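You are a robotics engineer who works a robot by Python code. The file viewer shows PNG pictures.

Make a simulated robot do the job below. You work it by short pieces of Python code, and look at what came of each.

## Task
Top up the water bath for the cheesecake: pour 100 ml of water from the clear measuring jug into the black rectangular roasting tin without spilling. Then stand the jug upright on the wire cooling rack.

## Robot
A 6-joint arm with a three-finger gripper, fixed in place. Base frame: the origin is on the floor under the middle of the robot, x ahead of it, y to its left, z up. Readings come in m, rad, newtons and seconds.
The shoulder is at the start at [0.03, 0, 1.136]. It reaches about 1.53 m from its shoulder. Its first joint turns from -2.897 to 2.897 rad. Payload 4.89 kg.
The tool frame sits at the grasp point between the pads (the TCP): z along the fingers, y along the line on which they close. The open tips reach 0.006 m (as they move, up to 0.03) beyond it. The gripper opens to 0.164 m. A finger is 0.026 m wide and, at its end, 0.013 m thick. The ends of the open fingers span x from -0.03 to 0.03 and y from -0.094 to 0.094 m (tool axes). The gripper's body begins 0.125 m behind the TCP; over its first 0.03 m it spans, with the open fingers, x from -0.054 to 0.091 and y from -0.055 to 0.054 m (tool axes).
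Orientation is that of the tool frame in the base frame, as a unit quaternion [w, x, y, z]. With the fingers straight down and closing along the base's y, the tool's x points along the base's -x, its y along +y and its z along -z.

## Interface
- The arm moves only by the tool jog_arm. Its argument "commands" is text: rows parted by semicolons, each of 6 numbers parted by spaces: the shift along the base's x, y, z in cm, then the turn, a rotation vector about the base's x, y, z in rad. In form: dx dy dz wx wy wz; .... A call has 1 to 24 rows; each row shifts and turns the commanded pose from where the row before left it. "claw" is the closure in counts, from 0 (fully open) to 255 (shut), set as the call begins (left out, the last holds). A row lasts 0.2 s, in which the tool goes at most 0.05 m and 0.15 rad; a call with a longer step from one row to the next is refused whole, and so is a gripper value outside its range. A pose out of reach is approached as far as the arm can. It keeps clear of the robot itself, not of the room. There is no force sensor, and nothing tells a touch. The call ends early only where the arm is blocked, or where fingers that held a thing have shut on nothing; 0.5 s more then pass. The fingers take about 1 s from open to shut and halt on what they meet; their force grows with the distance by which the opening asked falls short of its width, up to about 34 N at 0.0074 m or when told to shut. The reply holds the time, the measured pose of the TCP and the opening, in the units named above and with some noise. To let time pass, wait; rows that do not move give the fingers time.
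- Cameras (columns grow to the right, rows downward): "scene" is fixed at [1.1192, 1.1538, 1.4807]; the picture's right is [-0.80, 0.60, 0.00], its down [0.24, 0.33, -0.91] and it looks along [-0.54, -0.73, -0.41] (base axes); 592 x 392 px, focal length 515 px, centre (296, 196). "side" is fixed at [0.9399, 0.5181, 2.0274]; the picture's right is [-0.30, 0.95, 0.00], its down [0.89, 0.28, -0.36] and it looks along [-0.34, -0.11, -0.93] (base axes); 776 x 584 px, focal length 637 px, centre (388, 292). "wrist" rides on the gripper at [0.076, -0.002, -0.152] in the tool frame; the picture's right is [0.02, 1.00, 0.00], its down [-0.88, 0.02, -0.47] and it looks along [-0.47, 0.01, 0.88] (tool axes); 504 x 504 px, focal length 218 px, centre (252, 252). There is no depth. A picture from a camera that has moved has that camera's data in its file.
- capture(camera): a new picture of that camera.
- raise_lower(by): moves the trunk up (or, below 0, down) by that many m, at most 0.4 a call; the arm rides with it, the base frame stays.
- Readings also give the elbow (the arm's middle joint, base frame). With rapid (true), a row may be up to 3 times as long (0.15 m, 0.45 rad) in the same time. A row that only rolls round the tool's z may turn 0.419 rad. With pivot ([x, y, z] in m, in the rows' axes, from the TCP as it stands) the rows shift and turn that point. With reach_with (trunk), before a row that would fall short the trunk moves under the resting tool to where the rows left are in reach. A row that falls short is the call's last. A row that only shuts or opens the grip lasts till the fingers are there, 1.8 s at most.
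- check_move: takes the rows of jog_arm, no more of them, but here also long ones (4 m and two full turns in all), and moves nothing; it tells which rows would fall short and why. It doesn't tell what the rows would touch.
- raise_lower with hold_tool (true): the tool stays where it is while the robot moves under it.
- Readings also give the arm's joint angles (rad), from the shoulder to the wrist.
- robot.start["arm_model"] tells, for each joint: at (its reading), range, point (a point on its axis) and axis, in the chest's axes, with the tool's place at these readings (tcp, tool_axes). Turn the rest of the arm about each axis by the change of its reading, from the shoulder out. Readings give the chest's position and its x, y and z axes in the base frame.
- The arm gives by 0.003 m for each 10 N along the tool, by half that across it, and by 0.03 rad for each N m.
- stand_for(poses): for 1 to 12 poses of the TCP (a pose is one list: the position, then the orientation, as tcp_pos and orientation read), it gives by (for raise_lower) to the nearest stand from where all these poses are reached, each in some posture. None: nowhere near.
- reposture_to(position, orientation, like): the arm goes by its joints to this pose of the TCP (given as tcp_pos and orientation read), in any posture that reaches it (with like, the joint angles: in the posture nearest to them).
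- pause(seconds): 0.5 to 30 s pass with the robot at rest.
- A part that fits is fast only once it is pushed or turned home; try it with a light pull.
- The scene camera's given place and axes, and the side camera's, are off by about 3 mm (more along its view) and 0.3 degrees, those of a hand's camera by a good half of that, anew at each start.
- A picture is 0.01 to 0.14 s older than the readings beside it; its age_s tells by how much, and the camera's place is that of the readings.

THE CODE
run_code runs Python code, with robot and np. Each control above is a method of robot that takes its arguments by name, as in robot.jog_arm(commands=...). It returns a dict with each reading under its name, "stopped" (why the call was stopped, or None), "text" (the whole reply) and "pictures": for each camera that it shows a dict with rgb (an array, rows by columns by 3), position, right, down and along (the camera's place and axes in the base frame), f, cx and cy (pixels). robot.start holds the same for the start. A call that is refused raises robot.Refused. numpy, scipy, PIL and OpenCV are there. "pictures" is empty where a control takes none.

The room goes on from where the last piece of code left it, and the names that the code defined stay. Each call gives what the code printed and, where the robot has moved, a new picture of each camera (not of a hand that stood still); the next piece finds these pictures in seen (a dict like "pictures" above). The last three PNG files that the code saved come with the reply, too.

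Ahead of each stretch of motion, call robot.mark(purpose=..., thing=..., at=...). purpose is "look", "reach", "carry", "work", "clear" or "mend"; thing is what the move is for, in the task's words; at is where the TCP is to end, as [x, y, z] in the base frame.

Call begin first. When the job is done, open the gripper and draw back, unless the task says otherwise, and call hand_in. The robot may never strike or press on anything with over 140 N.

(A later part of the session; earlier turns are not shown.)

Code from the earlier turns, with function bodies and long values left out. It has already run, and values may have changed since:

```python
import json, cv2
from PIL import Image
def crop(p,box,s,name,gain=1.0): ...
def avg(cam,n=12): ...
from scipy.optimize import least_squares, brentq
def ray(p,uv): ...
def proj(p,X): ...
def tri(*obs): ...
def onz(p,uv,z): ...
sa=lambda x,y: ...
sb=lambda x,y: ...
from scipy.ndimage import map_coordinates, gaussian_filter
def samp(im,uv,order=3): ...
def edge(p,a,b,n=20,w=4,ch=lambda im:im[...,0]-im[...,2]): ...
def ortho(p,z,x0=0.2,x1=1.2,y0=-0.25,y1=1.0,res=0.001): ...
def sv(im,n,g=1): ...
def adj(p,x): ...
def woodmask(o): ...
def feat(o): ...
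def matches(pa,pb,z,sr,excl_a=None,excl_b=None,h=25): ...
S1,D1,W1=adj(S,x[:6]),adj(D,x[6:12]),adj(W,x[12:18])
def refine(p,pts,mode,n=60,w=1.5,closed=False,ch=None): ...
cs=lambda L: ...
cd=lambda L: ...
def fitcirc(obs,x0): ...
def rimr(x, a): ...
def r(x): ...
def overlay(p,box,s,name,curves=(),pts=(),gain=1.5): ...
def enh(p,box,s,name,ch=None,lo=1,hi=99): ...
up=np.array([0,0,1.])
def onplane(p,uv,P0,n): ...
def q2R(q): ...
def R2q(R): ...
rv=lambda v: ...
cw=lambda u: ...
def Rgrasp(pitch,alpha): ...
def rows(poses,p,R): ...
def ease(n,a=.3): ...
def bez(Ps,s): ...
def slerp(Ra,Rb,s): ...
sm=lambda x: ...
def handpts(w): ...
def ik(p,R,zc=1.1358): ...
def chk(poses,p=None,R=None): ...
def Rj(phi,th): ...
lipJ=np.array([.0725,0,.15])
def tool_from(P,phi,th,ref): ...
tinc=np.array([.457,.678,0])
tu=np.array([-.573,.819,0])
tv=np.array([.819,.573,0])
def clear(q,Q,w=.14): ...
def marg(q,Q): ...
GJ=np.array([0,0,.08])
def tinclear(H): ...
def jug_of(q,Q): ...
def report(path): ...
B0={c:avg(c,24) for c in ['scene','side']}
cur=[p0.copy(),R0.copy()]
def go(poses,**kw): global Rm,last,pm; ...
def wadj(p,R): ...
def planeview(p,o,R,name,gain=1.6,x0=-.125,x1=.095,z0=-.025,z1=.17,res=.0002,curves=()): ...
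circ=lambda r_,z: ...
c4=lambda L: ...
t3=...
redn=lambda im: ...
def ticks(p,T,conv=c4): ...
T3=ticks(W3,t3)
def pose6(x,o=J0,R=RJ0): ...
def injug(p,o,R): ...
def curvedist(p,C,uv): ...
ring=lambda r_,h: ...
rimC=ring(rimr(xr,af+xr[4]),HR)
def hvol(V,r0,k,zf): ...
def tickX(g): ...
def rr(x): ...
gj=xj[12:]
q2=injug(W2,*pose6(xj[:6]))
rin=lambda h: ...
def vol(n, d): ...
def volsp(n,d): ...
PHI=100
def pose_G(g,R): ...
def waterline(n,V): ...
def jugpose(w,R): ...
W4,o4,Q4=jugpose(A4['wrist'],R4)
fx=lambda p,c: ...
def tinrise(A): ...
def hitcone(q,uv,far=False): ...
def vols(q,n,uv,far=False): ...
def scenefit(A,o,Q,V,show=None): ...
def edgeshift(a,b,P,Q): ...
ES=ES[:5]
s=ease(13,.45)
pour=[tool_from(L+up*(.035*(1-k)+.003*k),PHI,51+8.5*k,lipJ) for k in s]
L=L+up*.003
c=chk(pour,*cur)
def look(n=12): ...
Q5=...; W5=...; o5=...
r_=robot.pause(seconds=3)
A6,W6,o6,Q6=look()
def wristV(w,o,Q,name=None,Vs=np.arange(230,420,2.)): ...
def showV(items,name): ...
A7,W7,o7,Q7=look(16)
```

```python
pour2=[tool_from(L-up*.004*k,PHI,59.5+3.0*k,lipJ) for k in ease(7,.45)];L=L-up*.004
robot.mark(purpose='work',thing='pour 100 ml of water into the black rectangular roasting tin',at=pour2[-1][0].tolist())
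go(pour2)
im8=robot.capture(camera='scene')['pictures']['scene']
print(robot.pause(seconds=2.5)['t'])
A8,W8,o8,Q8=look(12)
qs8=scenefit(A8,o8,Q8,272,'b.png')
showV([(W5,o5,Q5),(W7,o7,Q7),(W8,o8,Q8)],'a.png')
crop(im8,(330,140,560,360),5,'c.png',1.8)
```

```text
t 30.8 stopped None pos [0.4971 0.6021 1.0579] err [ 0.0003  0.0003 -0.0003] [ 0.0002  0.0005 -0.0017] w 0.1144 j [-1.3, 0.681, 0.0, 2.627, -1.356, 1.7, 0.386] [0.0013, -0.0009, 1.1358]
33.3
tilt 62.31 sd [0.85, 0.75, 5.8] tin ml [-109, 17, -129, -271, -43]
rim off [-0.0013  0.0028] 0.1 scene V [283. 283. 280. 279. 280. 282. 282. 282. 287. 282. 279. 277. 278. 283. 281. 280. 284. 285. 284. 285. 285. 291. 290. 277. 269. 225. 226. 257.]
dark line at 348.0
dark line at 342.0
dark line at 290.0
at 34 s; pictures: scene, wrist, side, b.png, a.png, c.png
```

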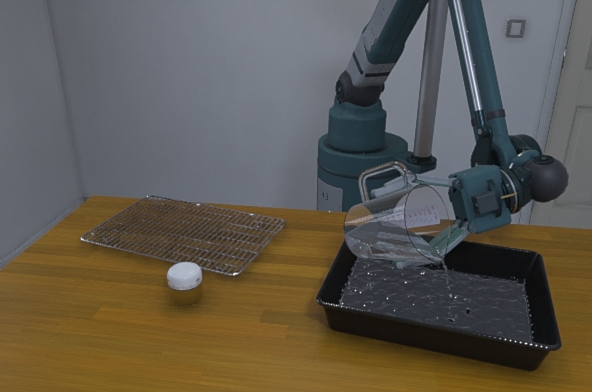

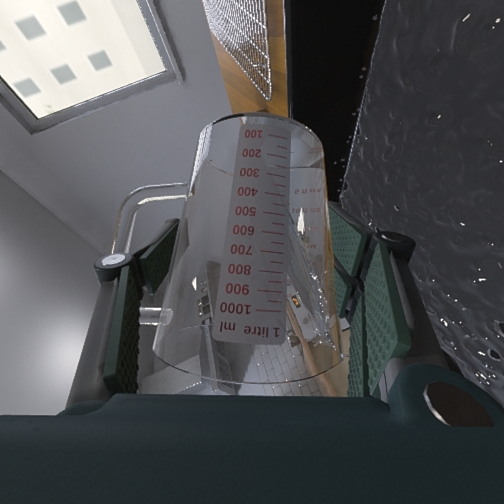

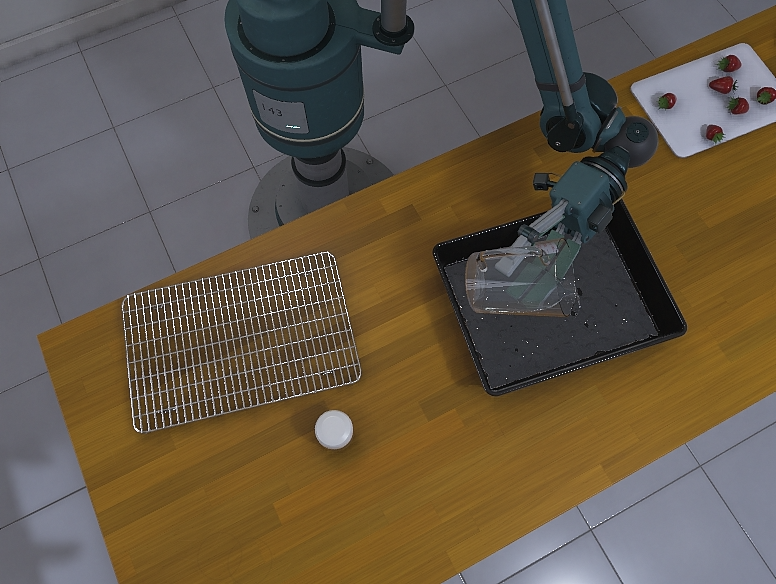

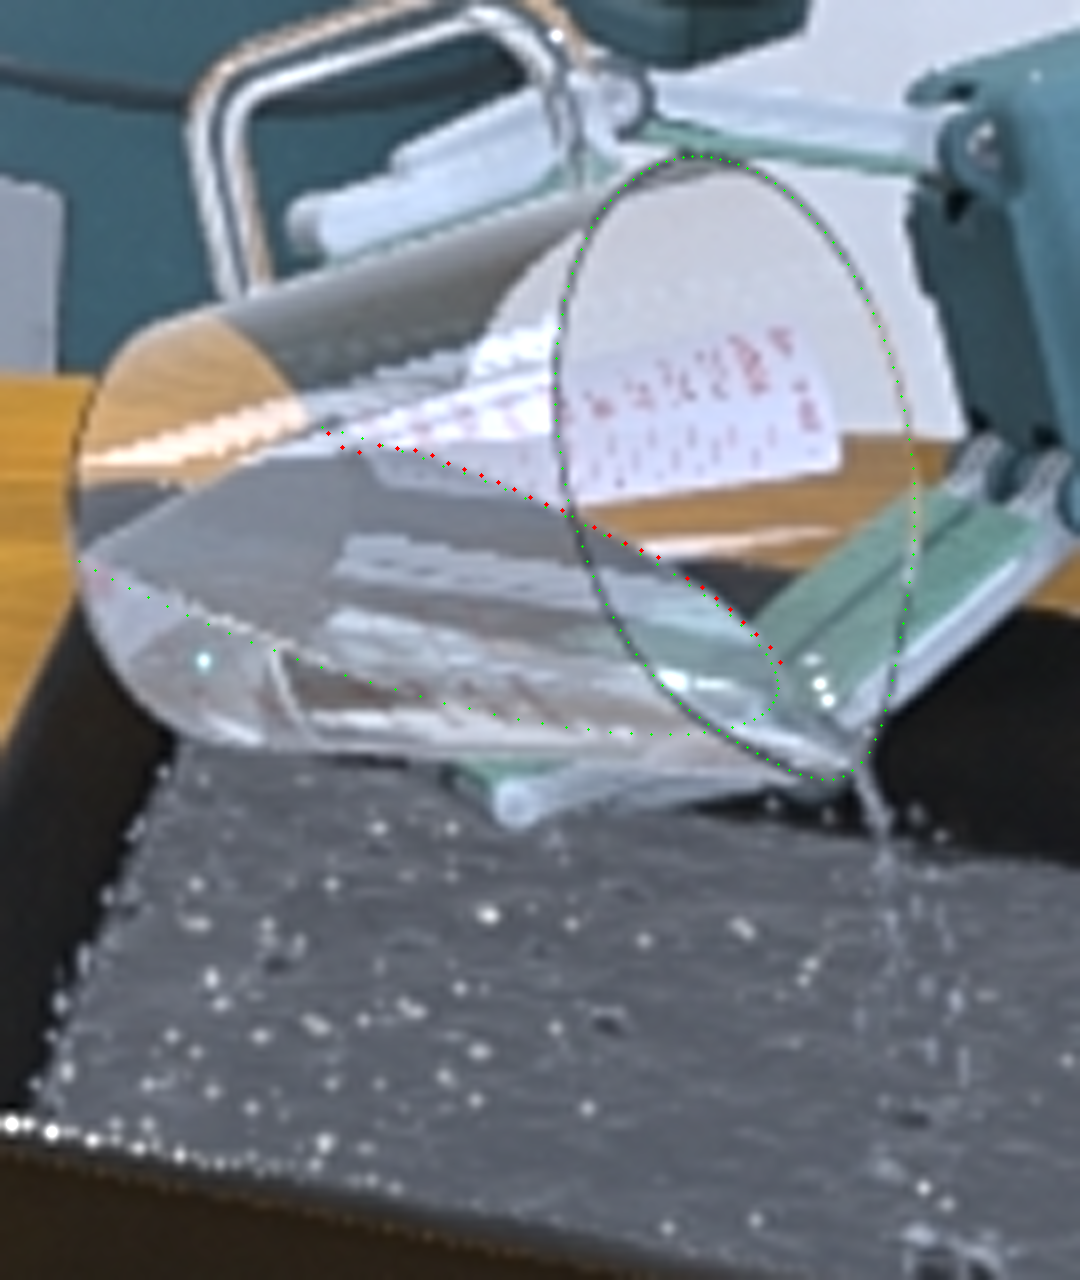

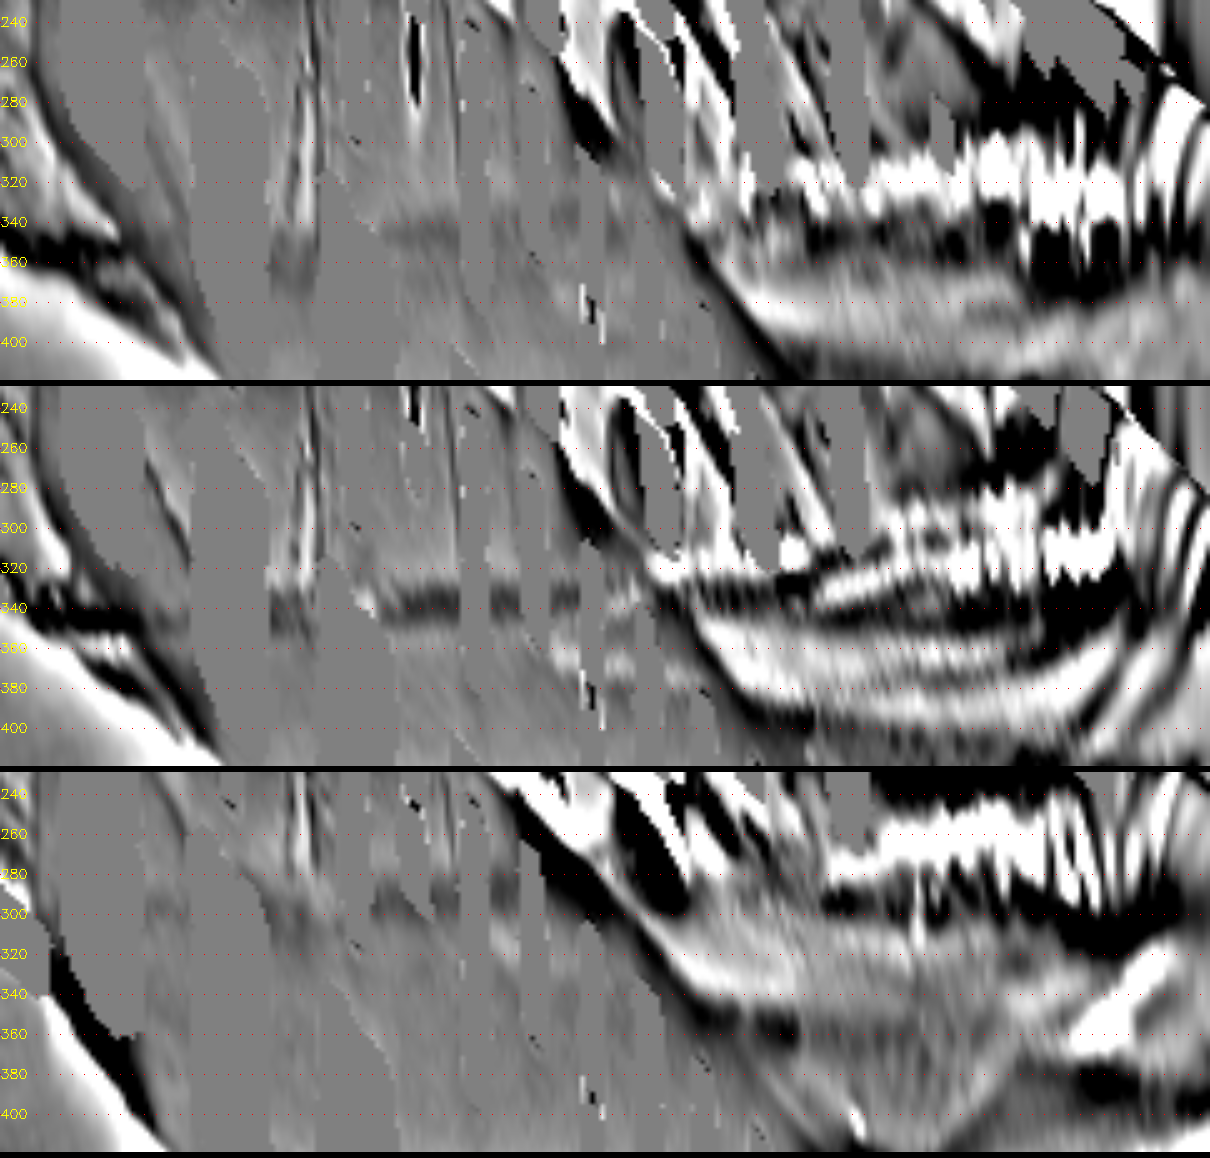

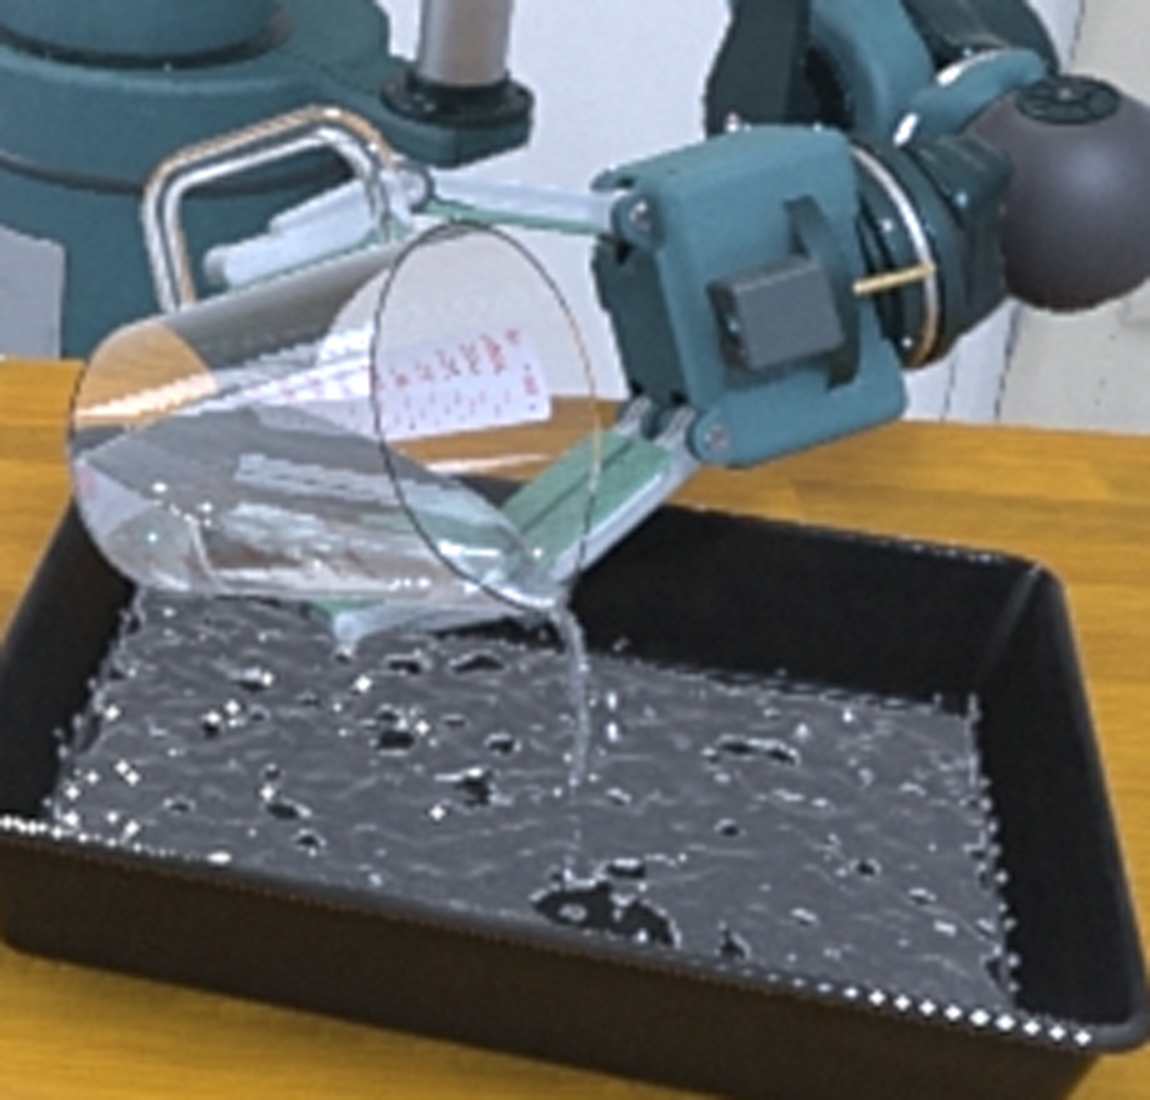

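```python
def quickV(V0):
    w=robot.capture(camera='wrist')['pictures']['wrist'];w,o,Q=jugpose(w,Rm)
    p=fx(avg('scene',3),S1);p['rgb']=p['rgb'][150:290,330:470];p['cx']-=330;p['cy']-=150
    n=Q[2];x=np.array([-.0012,.0027])
    U=proj(p,o+x[0]*p['right']+x[1]*p['down']+rimC@Q.T)
    pts=np.vstack([refine(p,U[a:b:4],'dark',20,1.2) for a,b in[(95,165),(255,310)]]+[refine(p,U[183:215:4],'dark',10,1.2)])
    x=least_squares(lambda x:curvedist(p,o+x[0]*p['right']+x[1]*p['down']+rimC@Q.T,pts),x,loss='soft_l1',f_scale=.2,x_scale=.001).x
    q=injug(p,o+x[0]*p['right']+x[1]*p['down'],Q);wl,_=waterline(n,V0);a=np.degrees(np.arctan2(wl[:,1],wl[:,0]))
    u=refine(q,proj(q,wl[(a>20)&(a<85)][::3]),'edge',24,2.)
    return float(np.nanmedian(vols(q,n,u,True))),float(np.degrees(np.arccos(n[2])))
V,tl=quickV(272);print(V,tl)
TH=62.5
if V>263:
    dth=float(np.clip((V-258)/22,.25,.9));TH+=dth
    p3_=[tool_from(L,PHI,62.5+dth*k,lipJ) for k in ease(4,.45)]
    robot.mark(purpose='work',thing='pour 100 ml of water into the black rectangular roasting tin',at=p3_[-1][0].tolist())
    go(p3_)
    for i in range(10):
        t_=robot.pause(seconds=.6)['t'];V,tl=quickV(264);print(t_,round(V,1),round(tl,2))
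        if V<=260.5:break
if V<=263:
    Lb=tinc+up*1.065+tu*.005+tv*.033
    bk=[tool_from(L+(Lb-L)*k,PHI,TH+(51-TH)*k,lipJ) for k in ease(8,.45)]
    robot.mark(purpose='work',thing='end the pour over the black rectangular roasting tin',at=bk[-1][0].tolist())
    go(bk)
```

```text
273.3791316754467 62.30979717069496
t 38.4 stopped None pos [0.4965 0.6011 1.0587] err [-0.0003 -0.001  -0.0007] [ 0.0052 -0.0001 -0.0016] w 0.1144 j [-1.299, 0.681, 0.0, 2.625, -1.361, 1.702, 0.375] [0.0013, -0.0009, 1.1358]
39.0 270.0 63.01
39.8 265.9 63.01
40.5 262.0 63.01
41.2 261.9 63.01
41.9 258.9 63.01
t 43.9 stopped None pos [0.4971 0.5983 1.0735] err [-0.0004  0.0003 -0.0001] [ 0.0035 -0.0043 -0.0011] w 0.114 j [-1.288, 0.593, 0.0, 2.574, -1.255, 1.641, 0.56] [0.0012, -0.0009, 1.1358]
at 44 s; pictures: scene, wrist, side
```

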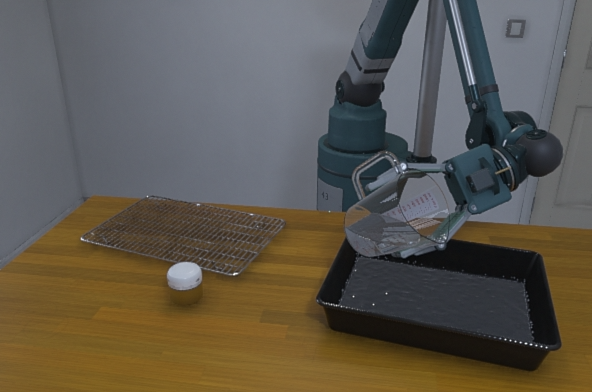

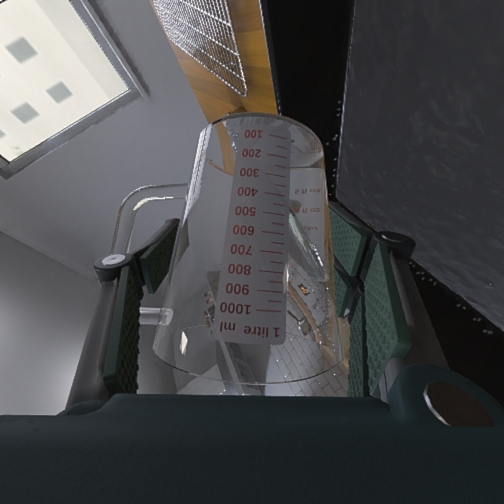

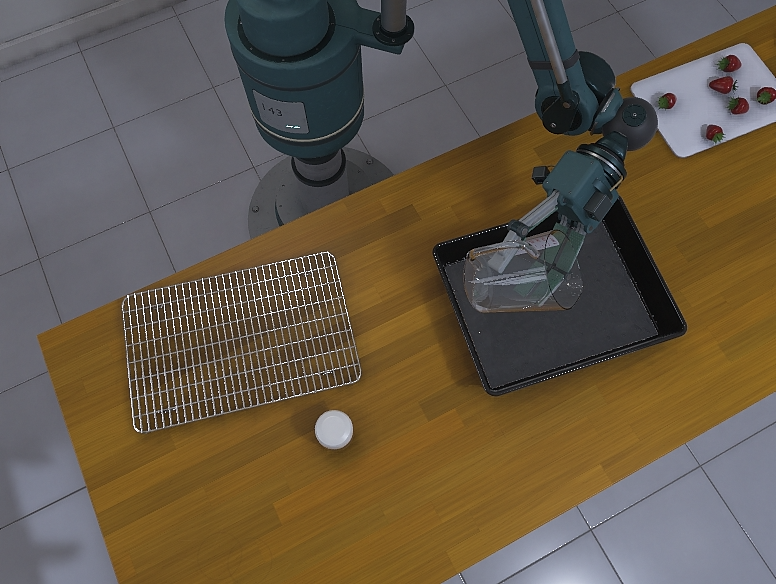

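```python
A9,W9,o9,Q9=look(16)
qs9=scenefit(A9,o9,Q9,262,'b.png')
showV([(W4,o4,Q4),(W9,o9,Q9)],'a.png')
T9=ticks(W9,t3);print((np.vstack(list(T9.values()))-np.vstack(list(T3.values()))).round(2).T)
crop(W9,(90,80,410,400),4,'c.png',1.6)
```

```text
tilt 50.77 sd [0.62, 0.61, 3.65] tin ml [80, 14, 109, 115, 83]
rim off [-0.0006  0.0033] 0.14 scene V [263. 263. 257. 265. 262. 263. 264. 265. 272. 282. 259. 260. 261. 262. 261. 266. 265. 263. 262. 262. 261. 267. 266. 257. 258. 309. 283. 271. 273. 271.]
dark line at 378.0
dark line at 262.0
[[-0.24 -1.18 -0.97 -0.08 -0.34  0.05 -0.51 -0.89 -0.1  -0.19 -0.1   0.02 -0.38 -0.67 -0.04  0.89 -0.07  0.09 -0.02 -0.11]
 [ 0.16  0.25  0.25  0.38  0.47  0.32  0.38  0.19  0.36  0.31  0.45  0.28  0.37  0.25  0.47  0.22  0.28  0.25  0.3   0.25]]
at 45 s; pictures: b.png, a.png, c.png
```

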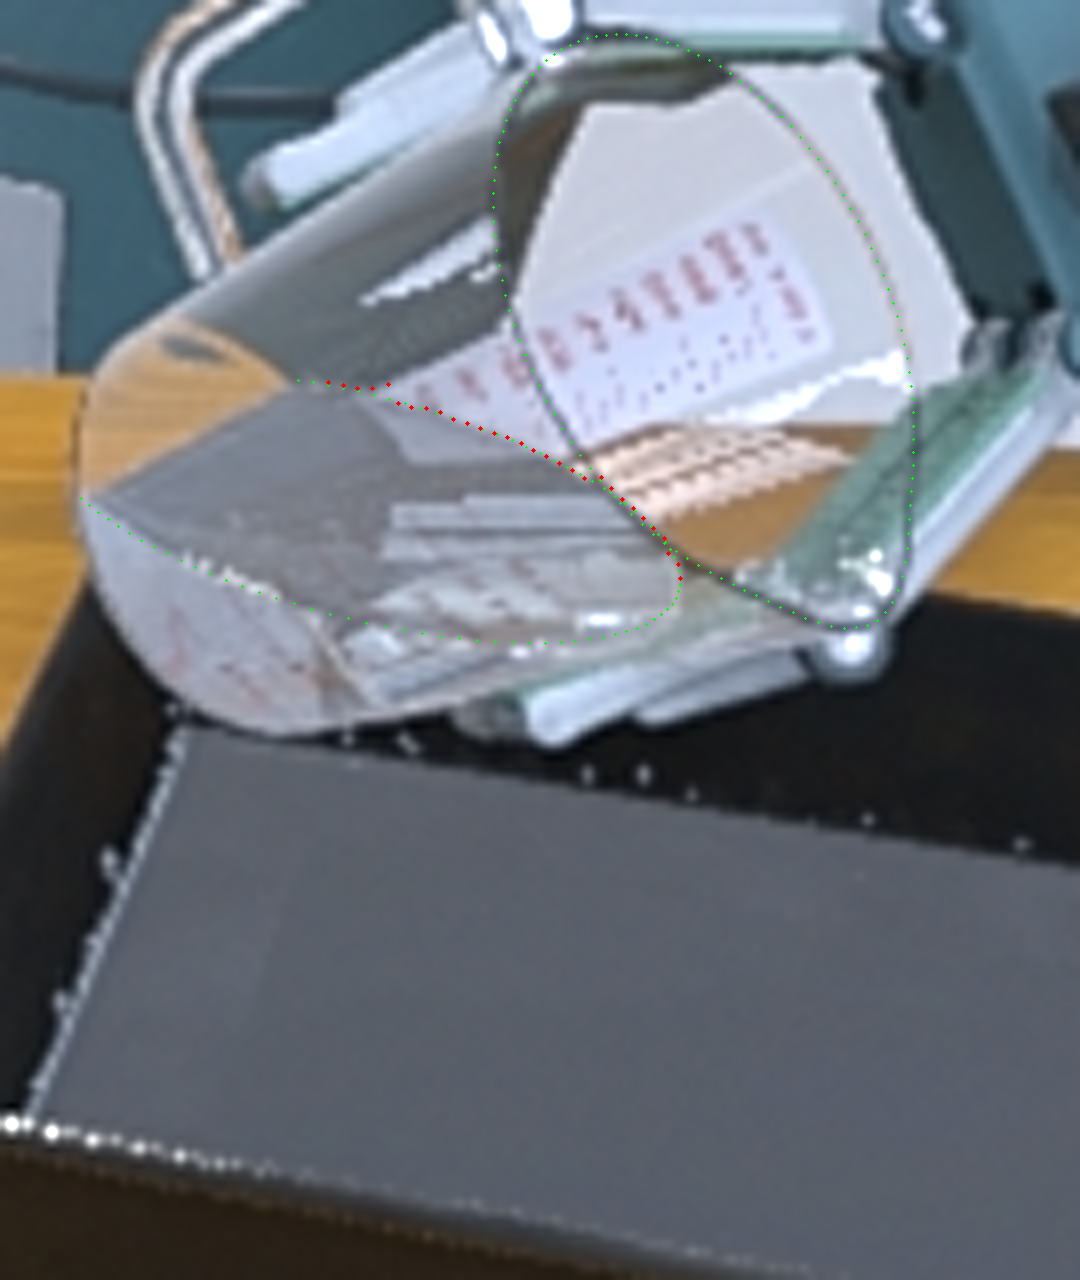

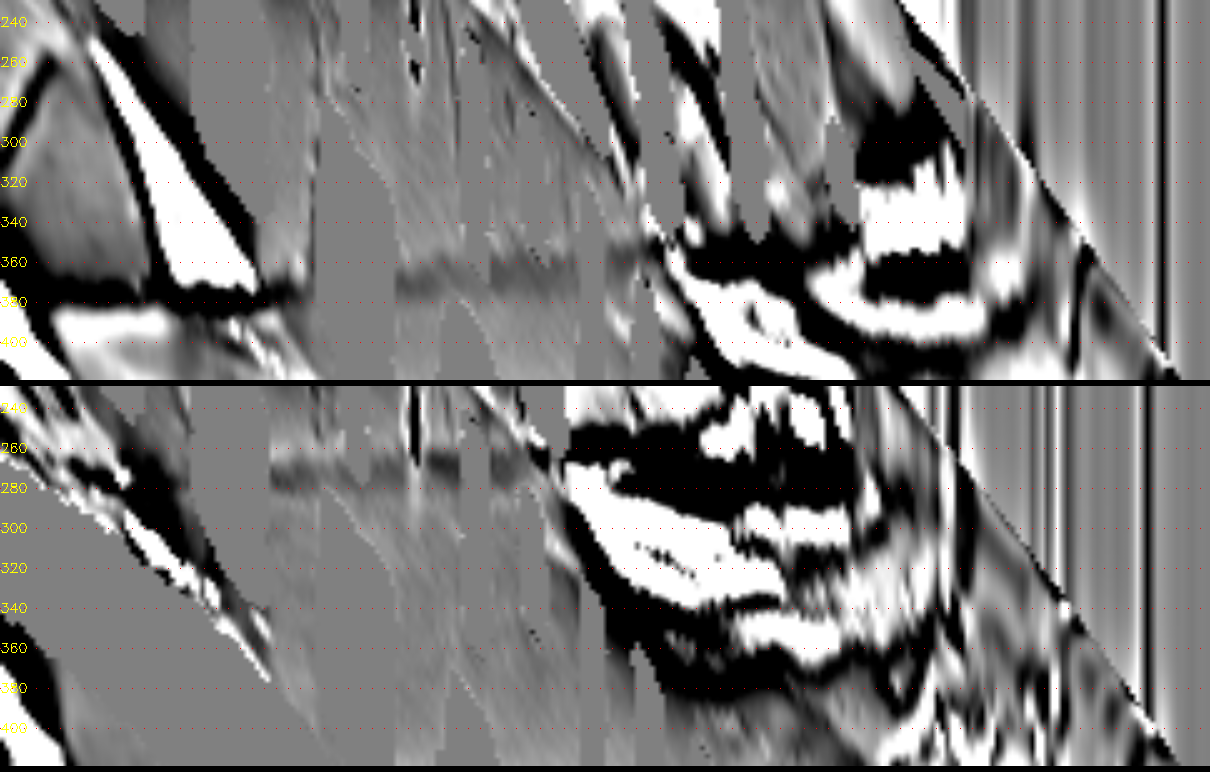

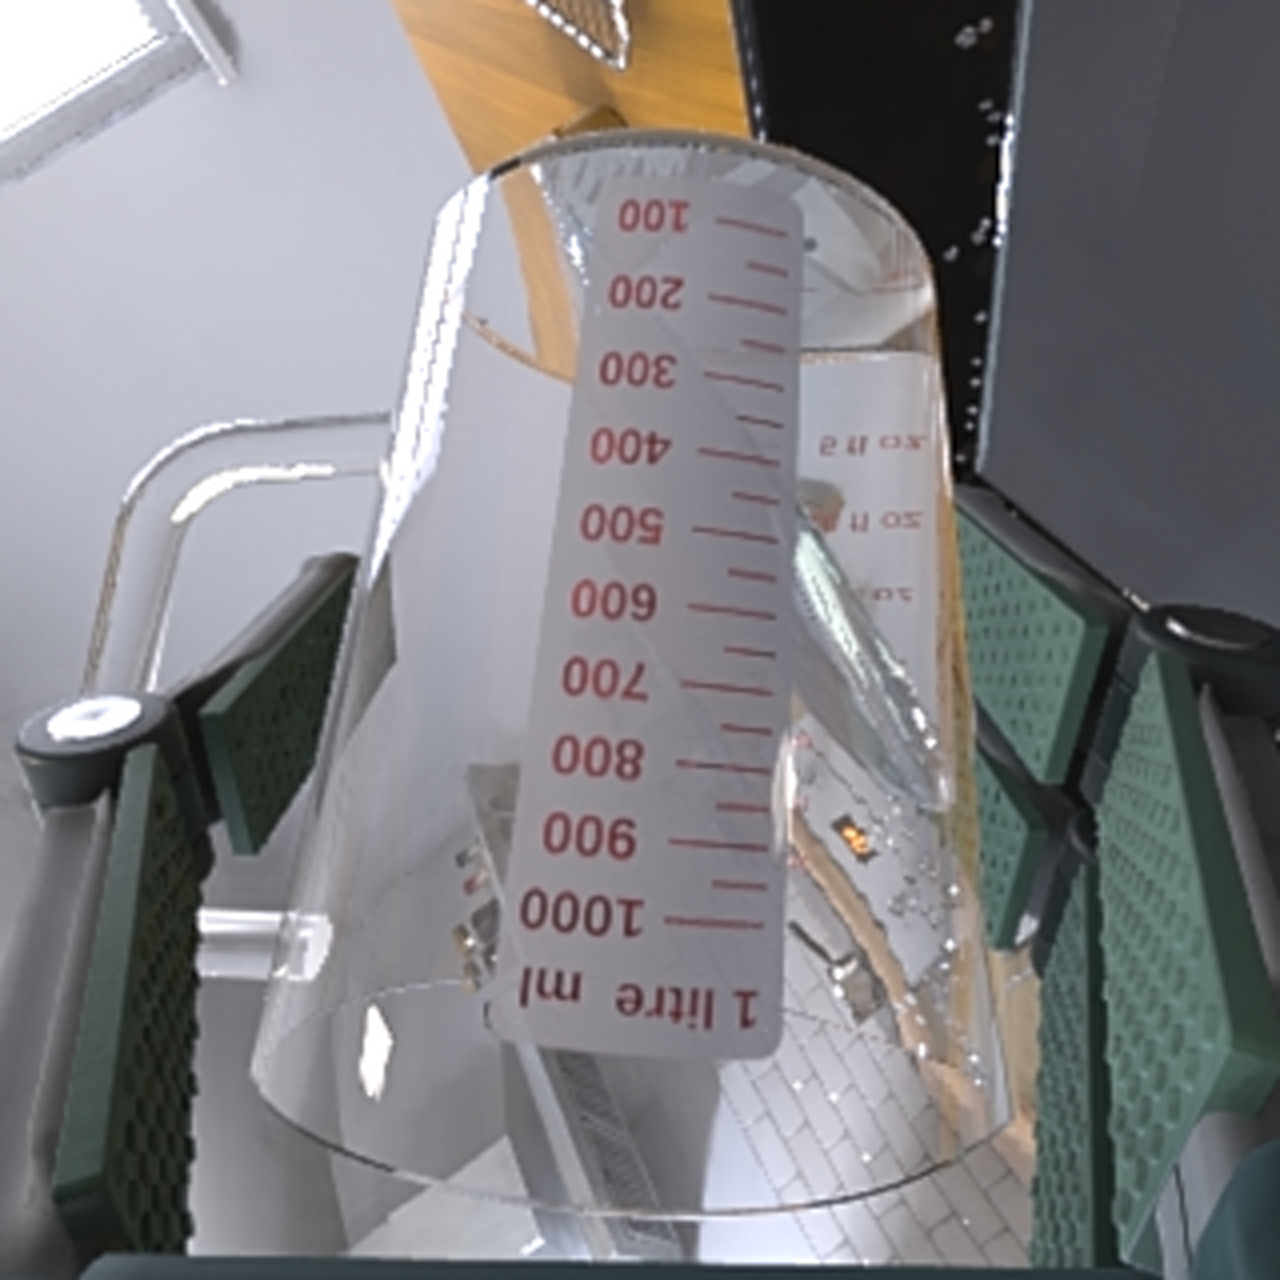

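```python
rc=np.array([.701,.160,0]);ru=np.array([-.515,.857,0]);rw=np.array([.857,.515,0])
Ug,Vg=np.meshgrid(np.arange(-.21,.12,.001),np.arange(-.135,.135,.001))
def rk(p,z,U=Ug,V=Vg):
    g=samp(p['rgb'][...,2],proj(p,rc+U[...,None]*ru+V[...,None]*rw+up*z),1);g=np.log(g+20);return gaussian_filter(g,1)-gaussian_filter(g,6)
for z in np.arange(.916,.934,.001):
    a,b,c=rk(D1,z),rk(W1,z),rk(S1,z);cc=lambda a,b:round(np.corrcoef(a.ravel(),b.ravel())[0,1],3)
    print(round(z,3),cc(a,b),cc(a,c),cc(b,c))
oc,Rc=jug_of(*cur);G0=oc+Rc@GJ
PH2=70;Gend=rc+up*(.927+.010)+GJ
s=ease(24,.33);tt=np.arange(1,25)/24
Gs=bez([G0,[.66,.63,1.115],[.74,.45,1.12],Gend+up*.10,Gend],s)
ret=[pose_G(g,Rj(np.radians(PHI+(PH2-PHI)*sm(k/.7)),np.radians(51*(1-sm(k/.62))))) for g,k,t in zip(Gs,s,tt)]
report(ret);print(chk(ret,*cur))
```

```text
0.916 0.43 0.121 0.378
0.917 0.461 -0.06 0.209
0.918 0.503 -0.23 -0.032
0.919 0.554 -0.348 -0.275
0.92 0.613 -0.384 -0.444
0.921 0.67 -0.326 -0.478
0.922 0.719 -0.176 -0.362
0.923 0.751 0.036 -0.131
0.924 0.759 0.261 0.129
0.925 0.744 0.44 0.331
0.926 0.711 0.526 0.431
0.927 0.668 0.501 0.43
0.928 0.623 0.372 0.339
0.929 0.583 0.167 0.171
0.93 0.553 -0.068 -0.04
0.931 0.533 -0.28 -0.246
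0.932 0.52 -0.423 -0.391
0.933 0.511 -0.467 -0.435
0.934 0.504 -0.407 -0.355
[0.4987 0.5982 1.0739] [ 73.8  30.2 -35.  -72.7  83.   65.1] marg 8.8 tilt 51.0 clr 0.039 0.043
[0.5042 0.5991 1.0751] [ 73.4  30.3 -34.8 -72.8  82.7  64.8] marg 9.1 tilt 50.9 clr 0.038 0.044
[0.5155 0.6002 1.0777] [ 72.5  30.4 -34.3 -73.   82.1  64.4] marg 9.8 tilt 50.6 clr 0.036 0.048
[0.533  0.6004 1.0815] [ 71.2  30.3 -33.5 -73.1  81.2  64.2] marg 10.7 tilt 49.6 clr 0.034 0.057
[0.5562 0.5974 1.0864] [ 69.3  30.1 -32.3 -72.7  79.7  64.7] marg 11.9 tilt 47.3 clr 0.029 0.066
[0.5832 0.5883 1.0917] [ 66.8  29.3 -31.  -71.7  77.6  66.2] marg 12.7 tilt 43.4 clr 0.026 0.055
[0.6103 0.5713 1.0965] [ 64.   28.1 -29.7 -70.   75.   69.2] marg 11.0 tilt 37.8 clr 0.028 0.045
[0.6342 0.5472 1.1002] [ 61.   26.4 -28.6 -68.1  72.1  73.4] marg 7.9 tilt 31.0 clr 0.034 0.047
[0.6535 0.5189 1.1027] [ 58.1  24.4 -28.  -66.4  69.   78.6] marg 4.9 tilt 23.8 clr 0.049 0.058
[0.6685 0.4881 1.104 ] [ 55.3  22.3 -27.7 -65.2  65.9  84.2] marg 3.2 tilt 16.7 clr 0.07 0.079
[0.6802 0.4557 1.1043] [ 52.6  20.3 -27.8 -64.5  62.9  89.8] marg 3.9 tilt 10.2 clr 0.093 0.102
[0.6891 0.4224 1.1036] [ 50.1  18.5 -28.2 -64.5  60.4  94.9] marg 6.1 tilt 4.9 clr 0.118 0.109
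[0.6958 0.3884 1.1019] [ 47.7  16.9 -28.8 -64.9  58.3  98.7] marg 8.3 tilt 1.4 clr 0.145 0.115
[0.7004 0.3539 1.0991] [ 45.4  15.7 -29.5 -65.5  57.  100.5] marg 11.1 tilt 0.0 clr 0.173 0.123
[0.7034 0.3192 1.095 ] [ 43.   14.6 -30.4 -66.4  55.7 100.9] marg 13.9 tilt 0.0 clr 0.201 0.136
[0.7048 0.2846 1.0893] [ 40.5  13.3 -31.5 -67.8  53.3 101.1] marg 17.2 tilt 0.0 clr 0.229 0.15
[0.705  0.2507 1.0815] [ 37.9  12.2 -32.8 -69.5  50.8 101.7] marg 21.0 tilt 0.0 clr 0.255 0.162
[0.7041 0.2195 1.0713] [ 35.4  11.5 -34.3 -71.5  48.3 102.6] marg 22.7 tilt 0.0 clr 0.28 0.169
[0.7025 0.1933 1.0586] [ 33.2  11.4 -36.1 -73.8  46.1 104.2] marg 25.7 tilt 0.0 clr 0.3 0.176
[0.7009 0.1745 1.0438] [ 31.6  11.9 -38.  -76.3  44.4 106.3] marg 26.3 tilt 0.0 clr 0.312 0.18
[0.6999 0.1646 1.0291] [ 30.8  12.9 -39.8 -78.5  43.3 108.7] marg 25.2 tilt 0.0 clr 0.319 0.18
[0.6995 0.1613 1.0181] [ 30.5  13.9 -41.1 -80.   42.8 110.5] marg 25.7 tilt 0.0 clr 0.321 0.177
[0.6994 0.1608 1.0126] [ 30.4  14.4 -41.7 -80.7  42.7 111.4] marg 25.9 tilt 0.0 clr 0.321 0.175
[0.6994 0.1608 1.0114] [ 30.4  14.6 -41.8 -80.9  42.7 111.6] marg 25.9 tilt 0.0 clr 0.321 0.175
every row is in reach
at 45 s; pictures: scene, wrist, side
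```

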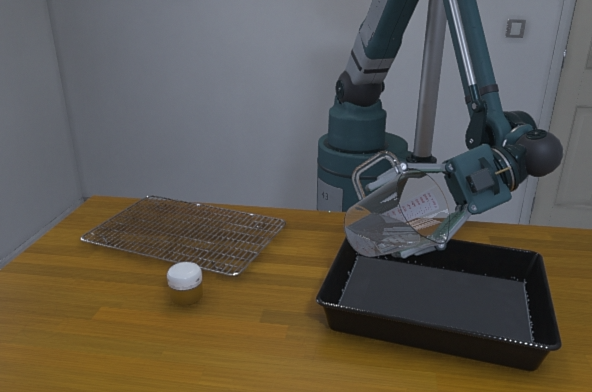

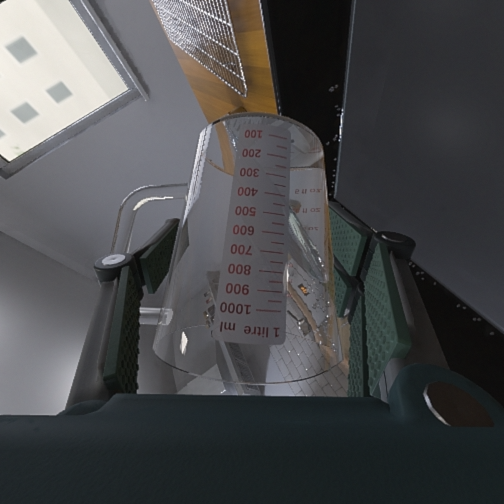

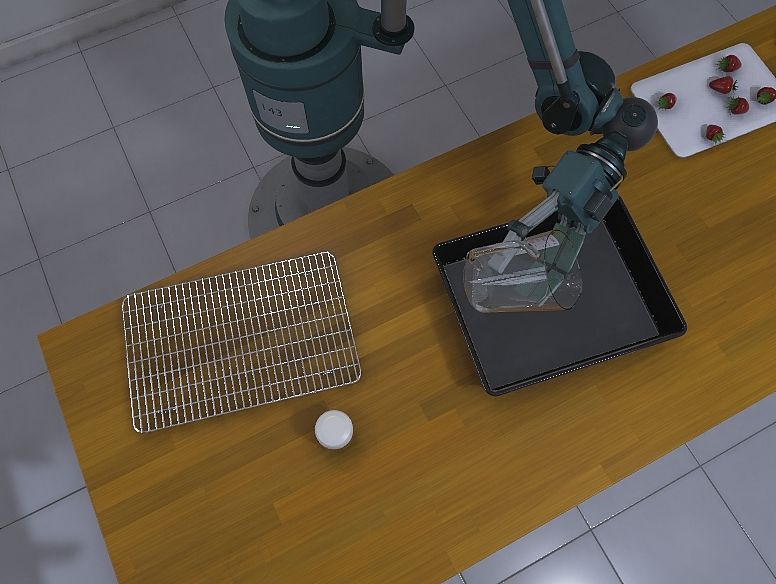

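```python
robot.mark(purpose='carry',thing='clear measuring jug to the wire cooling rack',at=(ret[-1][0]-up*.008).tolist())
go(ret)
A10,W10,o10,Q10=look(16);print(o10,Q10[2])
obs=[]
for c,C in(('scene',S1),('side',D1)):
    p=fx(A10[c],C);U=proj(p,o10-up*.002+rimC@Q10.T);obs.append((p,refine(p,U[:-1:6],'dark',70,2.,closed=True)))
f=least_squares(lambda x:np.concatenate([curvedist(p,o10+x+rimC@Q10.T,u) for p,u in obs]),[0,0,-.002],loss='cauchy',f_scale=.2,x_scale=.001);print(f.x,np.median(abs(f.fun)),'bottom',o10+f.x)
oo=o10+f.x
overlay(obs[0][0],(120,110,300,280),6,'a.png',curves=[oo+rimC[::4]@Q10.T,oo+ring(.0505,0)[::4]@Q10.T])
overlay(obs[1][0],(160,240,360,420),6,'b.png',curves=[oo+rimC[::4]@Q10.T,oo+ring(.0505,0)[::4]@Q10.T])
crop(W10,(90,40,410,400),4,'c.png',1.6)
```

```text
t 50.1 stopped None pos [0.6996 0.1599 1.0119] err [ 0.0002 -0.0009  0.0005] [ 0.0003 -0.0048  0.0027] w 0.114 j [-0.529, 0.367, 0.0, 2.761, -0.864, 1.07, 1.1] [0.0014, -0.001, 1.1358]
tilt 0.2 sd [0.62, 0.61, 4.97] tin ml [89, 18, 82, 92, 89]
[0.6991 0.1601 0.9361] [ 0.0029 -0.0021  1.    ]
[ 0.0023 -0.0004 -0.0011] 0.19430370954350787 bottom [0.7014 0.1597 0.935 ]
at 50 s; pictures: scene, wrist, side, a.png, b.png, c.png
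```

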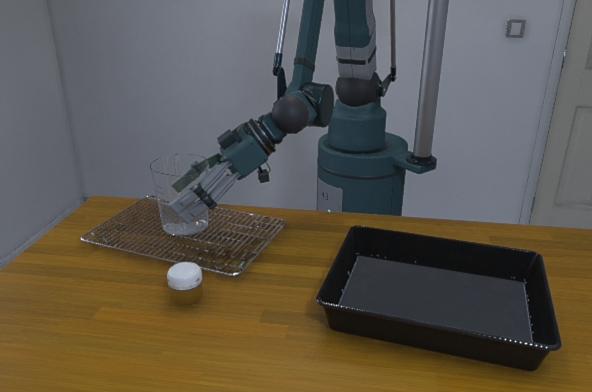

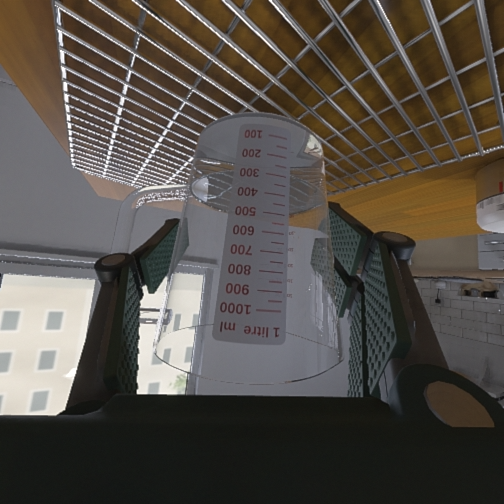

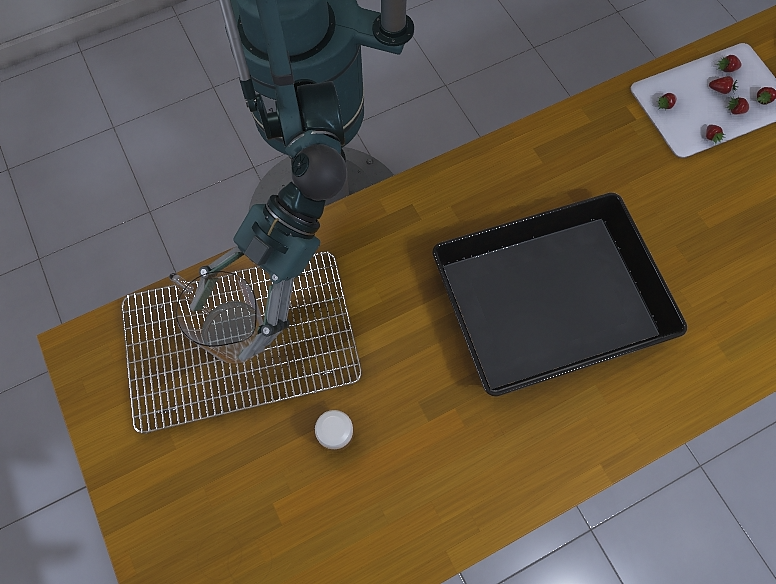

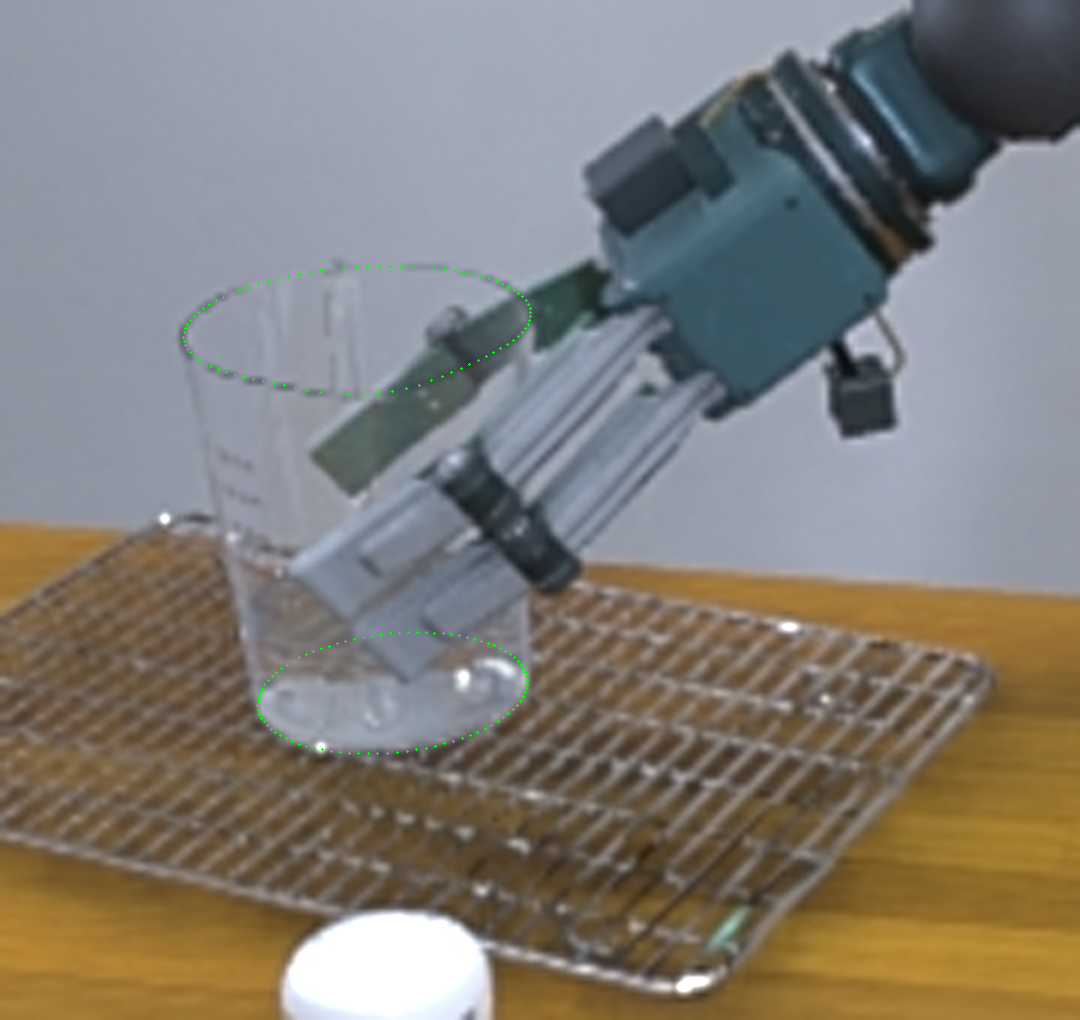

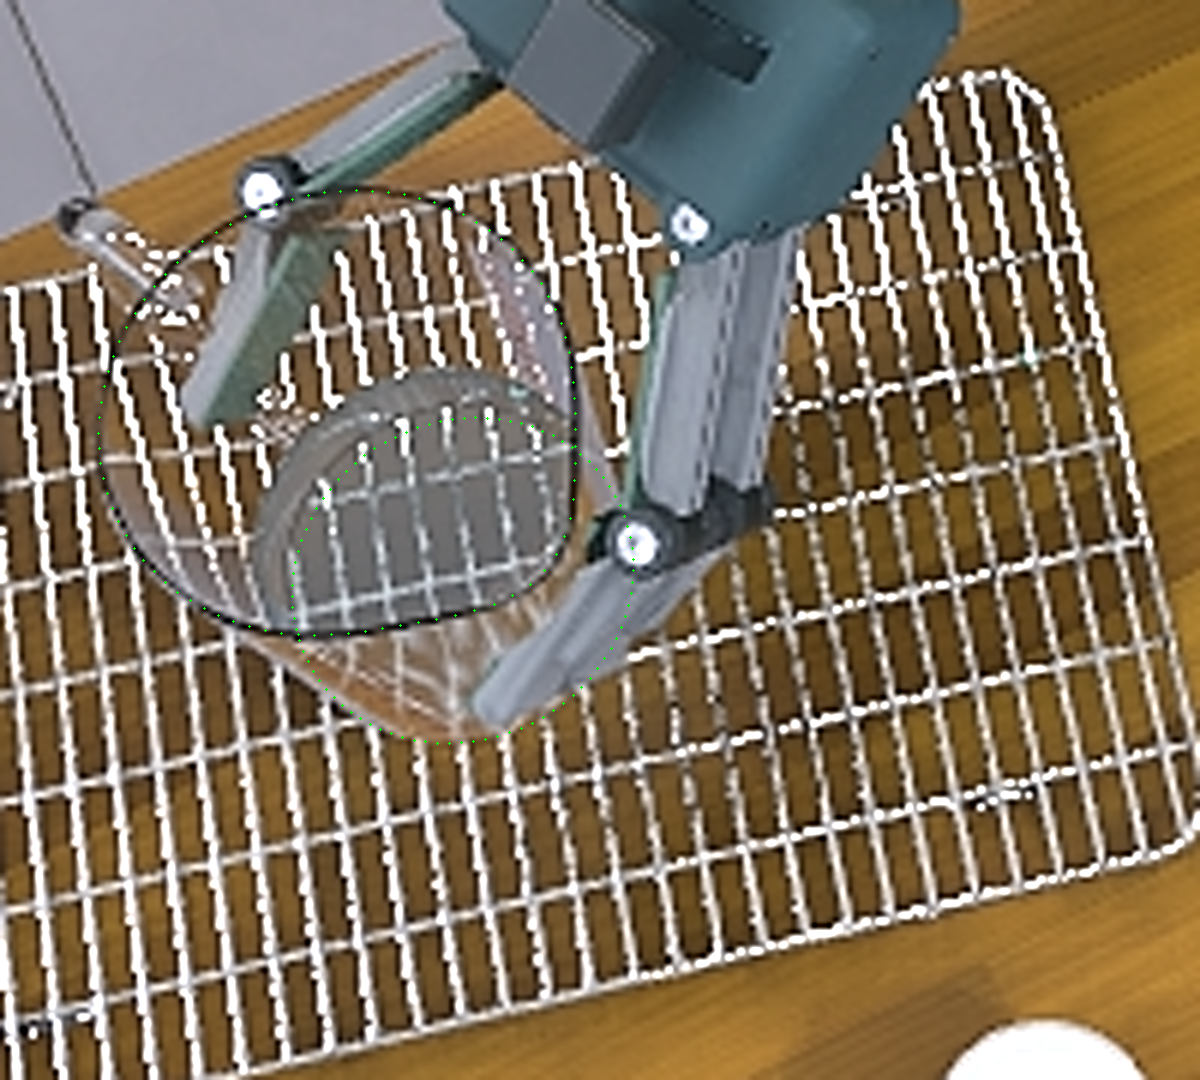

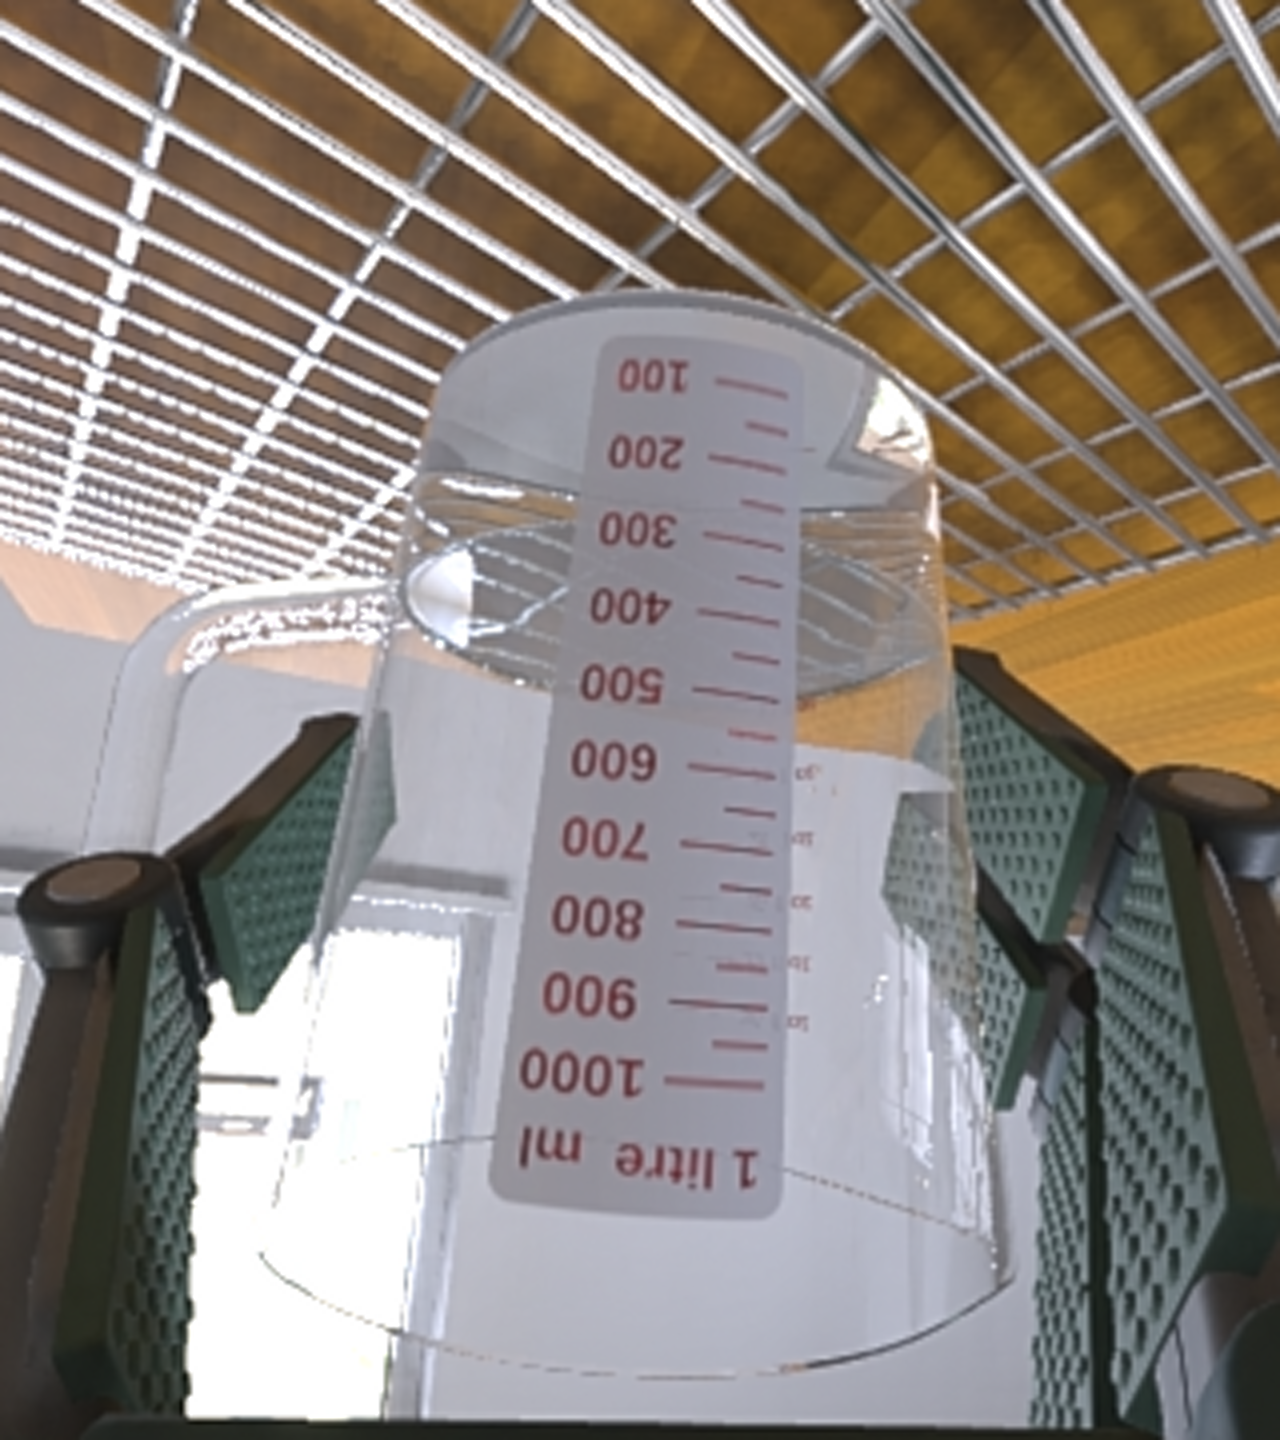

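```python
A10,W10,o10,Q10=look(24)
q10=injug(W10,o10,Q10)
def unroll(q,n):
    Vs=np.arange(220,430,.5);a=np.radians(np.arange(25,160,.125));H=hvol(Vs,*gj[:3])[:,None]-.052*(n[0]*np.cos(a)+n[1]*np.sin(a))[None]
    im=np.clip((samp(q['rgb'],proj(q,np.stack([rin(H)*np.cos(a),rin(H)*np.sin(a),H],-1)))-50)*2.8,0,255).astype(np.uint8).copy()
    for V in range(240,430,20):
        y=int((V-220)*2);im[y,::10]=[0,255,0];cv2.putText(im,str(V),(0,y+4),0,.45,(255,255,0))
    return im
Image.fromarray(np.vstack([unroll(q2,[0,0,1]),unroll(q10,Q10[2])])).save('a.png')
h=hvol(278,*gj[:3]);overlay(q10,(180,145,340,225),9,'b.png',curves=[ring(rin(h),h)[::3]])
d=np.abs(A10['side']['rgb']-B0['side']['rgb']*np.median(A10['side']['rgb']/B0['side']['rgb'].clip(1)));sv(cv2.resize(d[130:520,330:776].astype(np.float32),None,fx=3,fy=3),'c.png',8)
```

```text
tilt 0.2 sd [0.61, 0.61, 4.06] tin ml [89, 18, 82, 92, 89]
at 50 s; pictures: a.png, b.png, c.png
```

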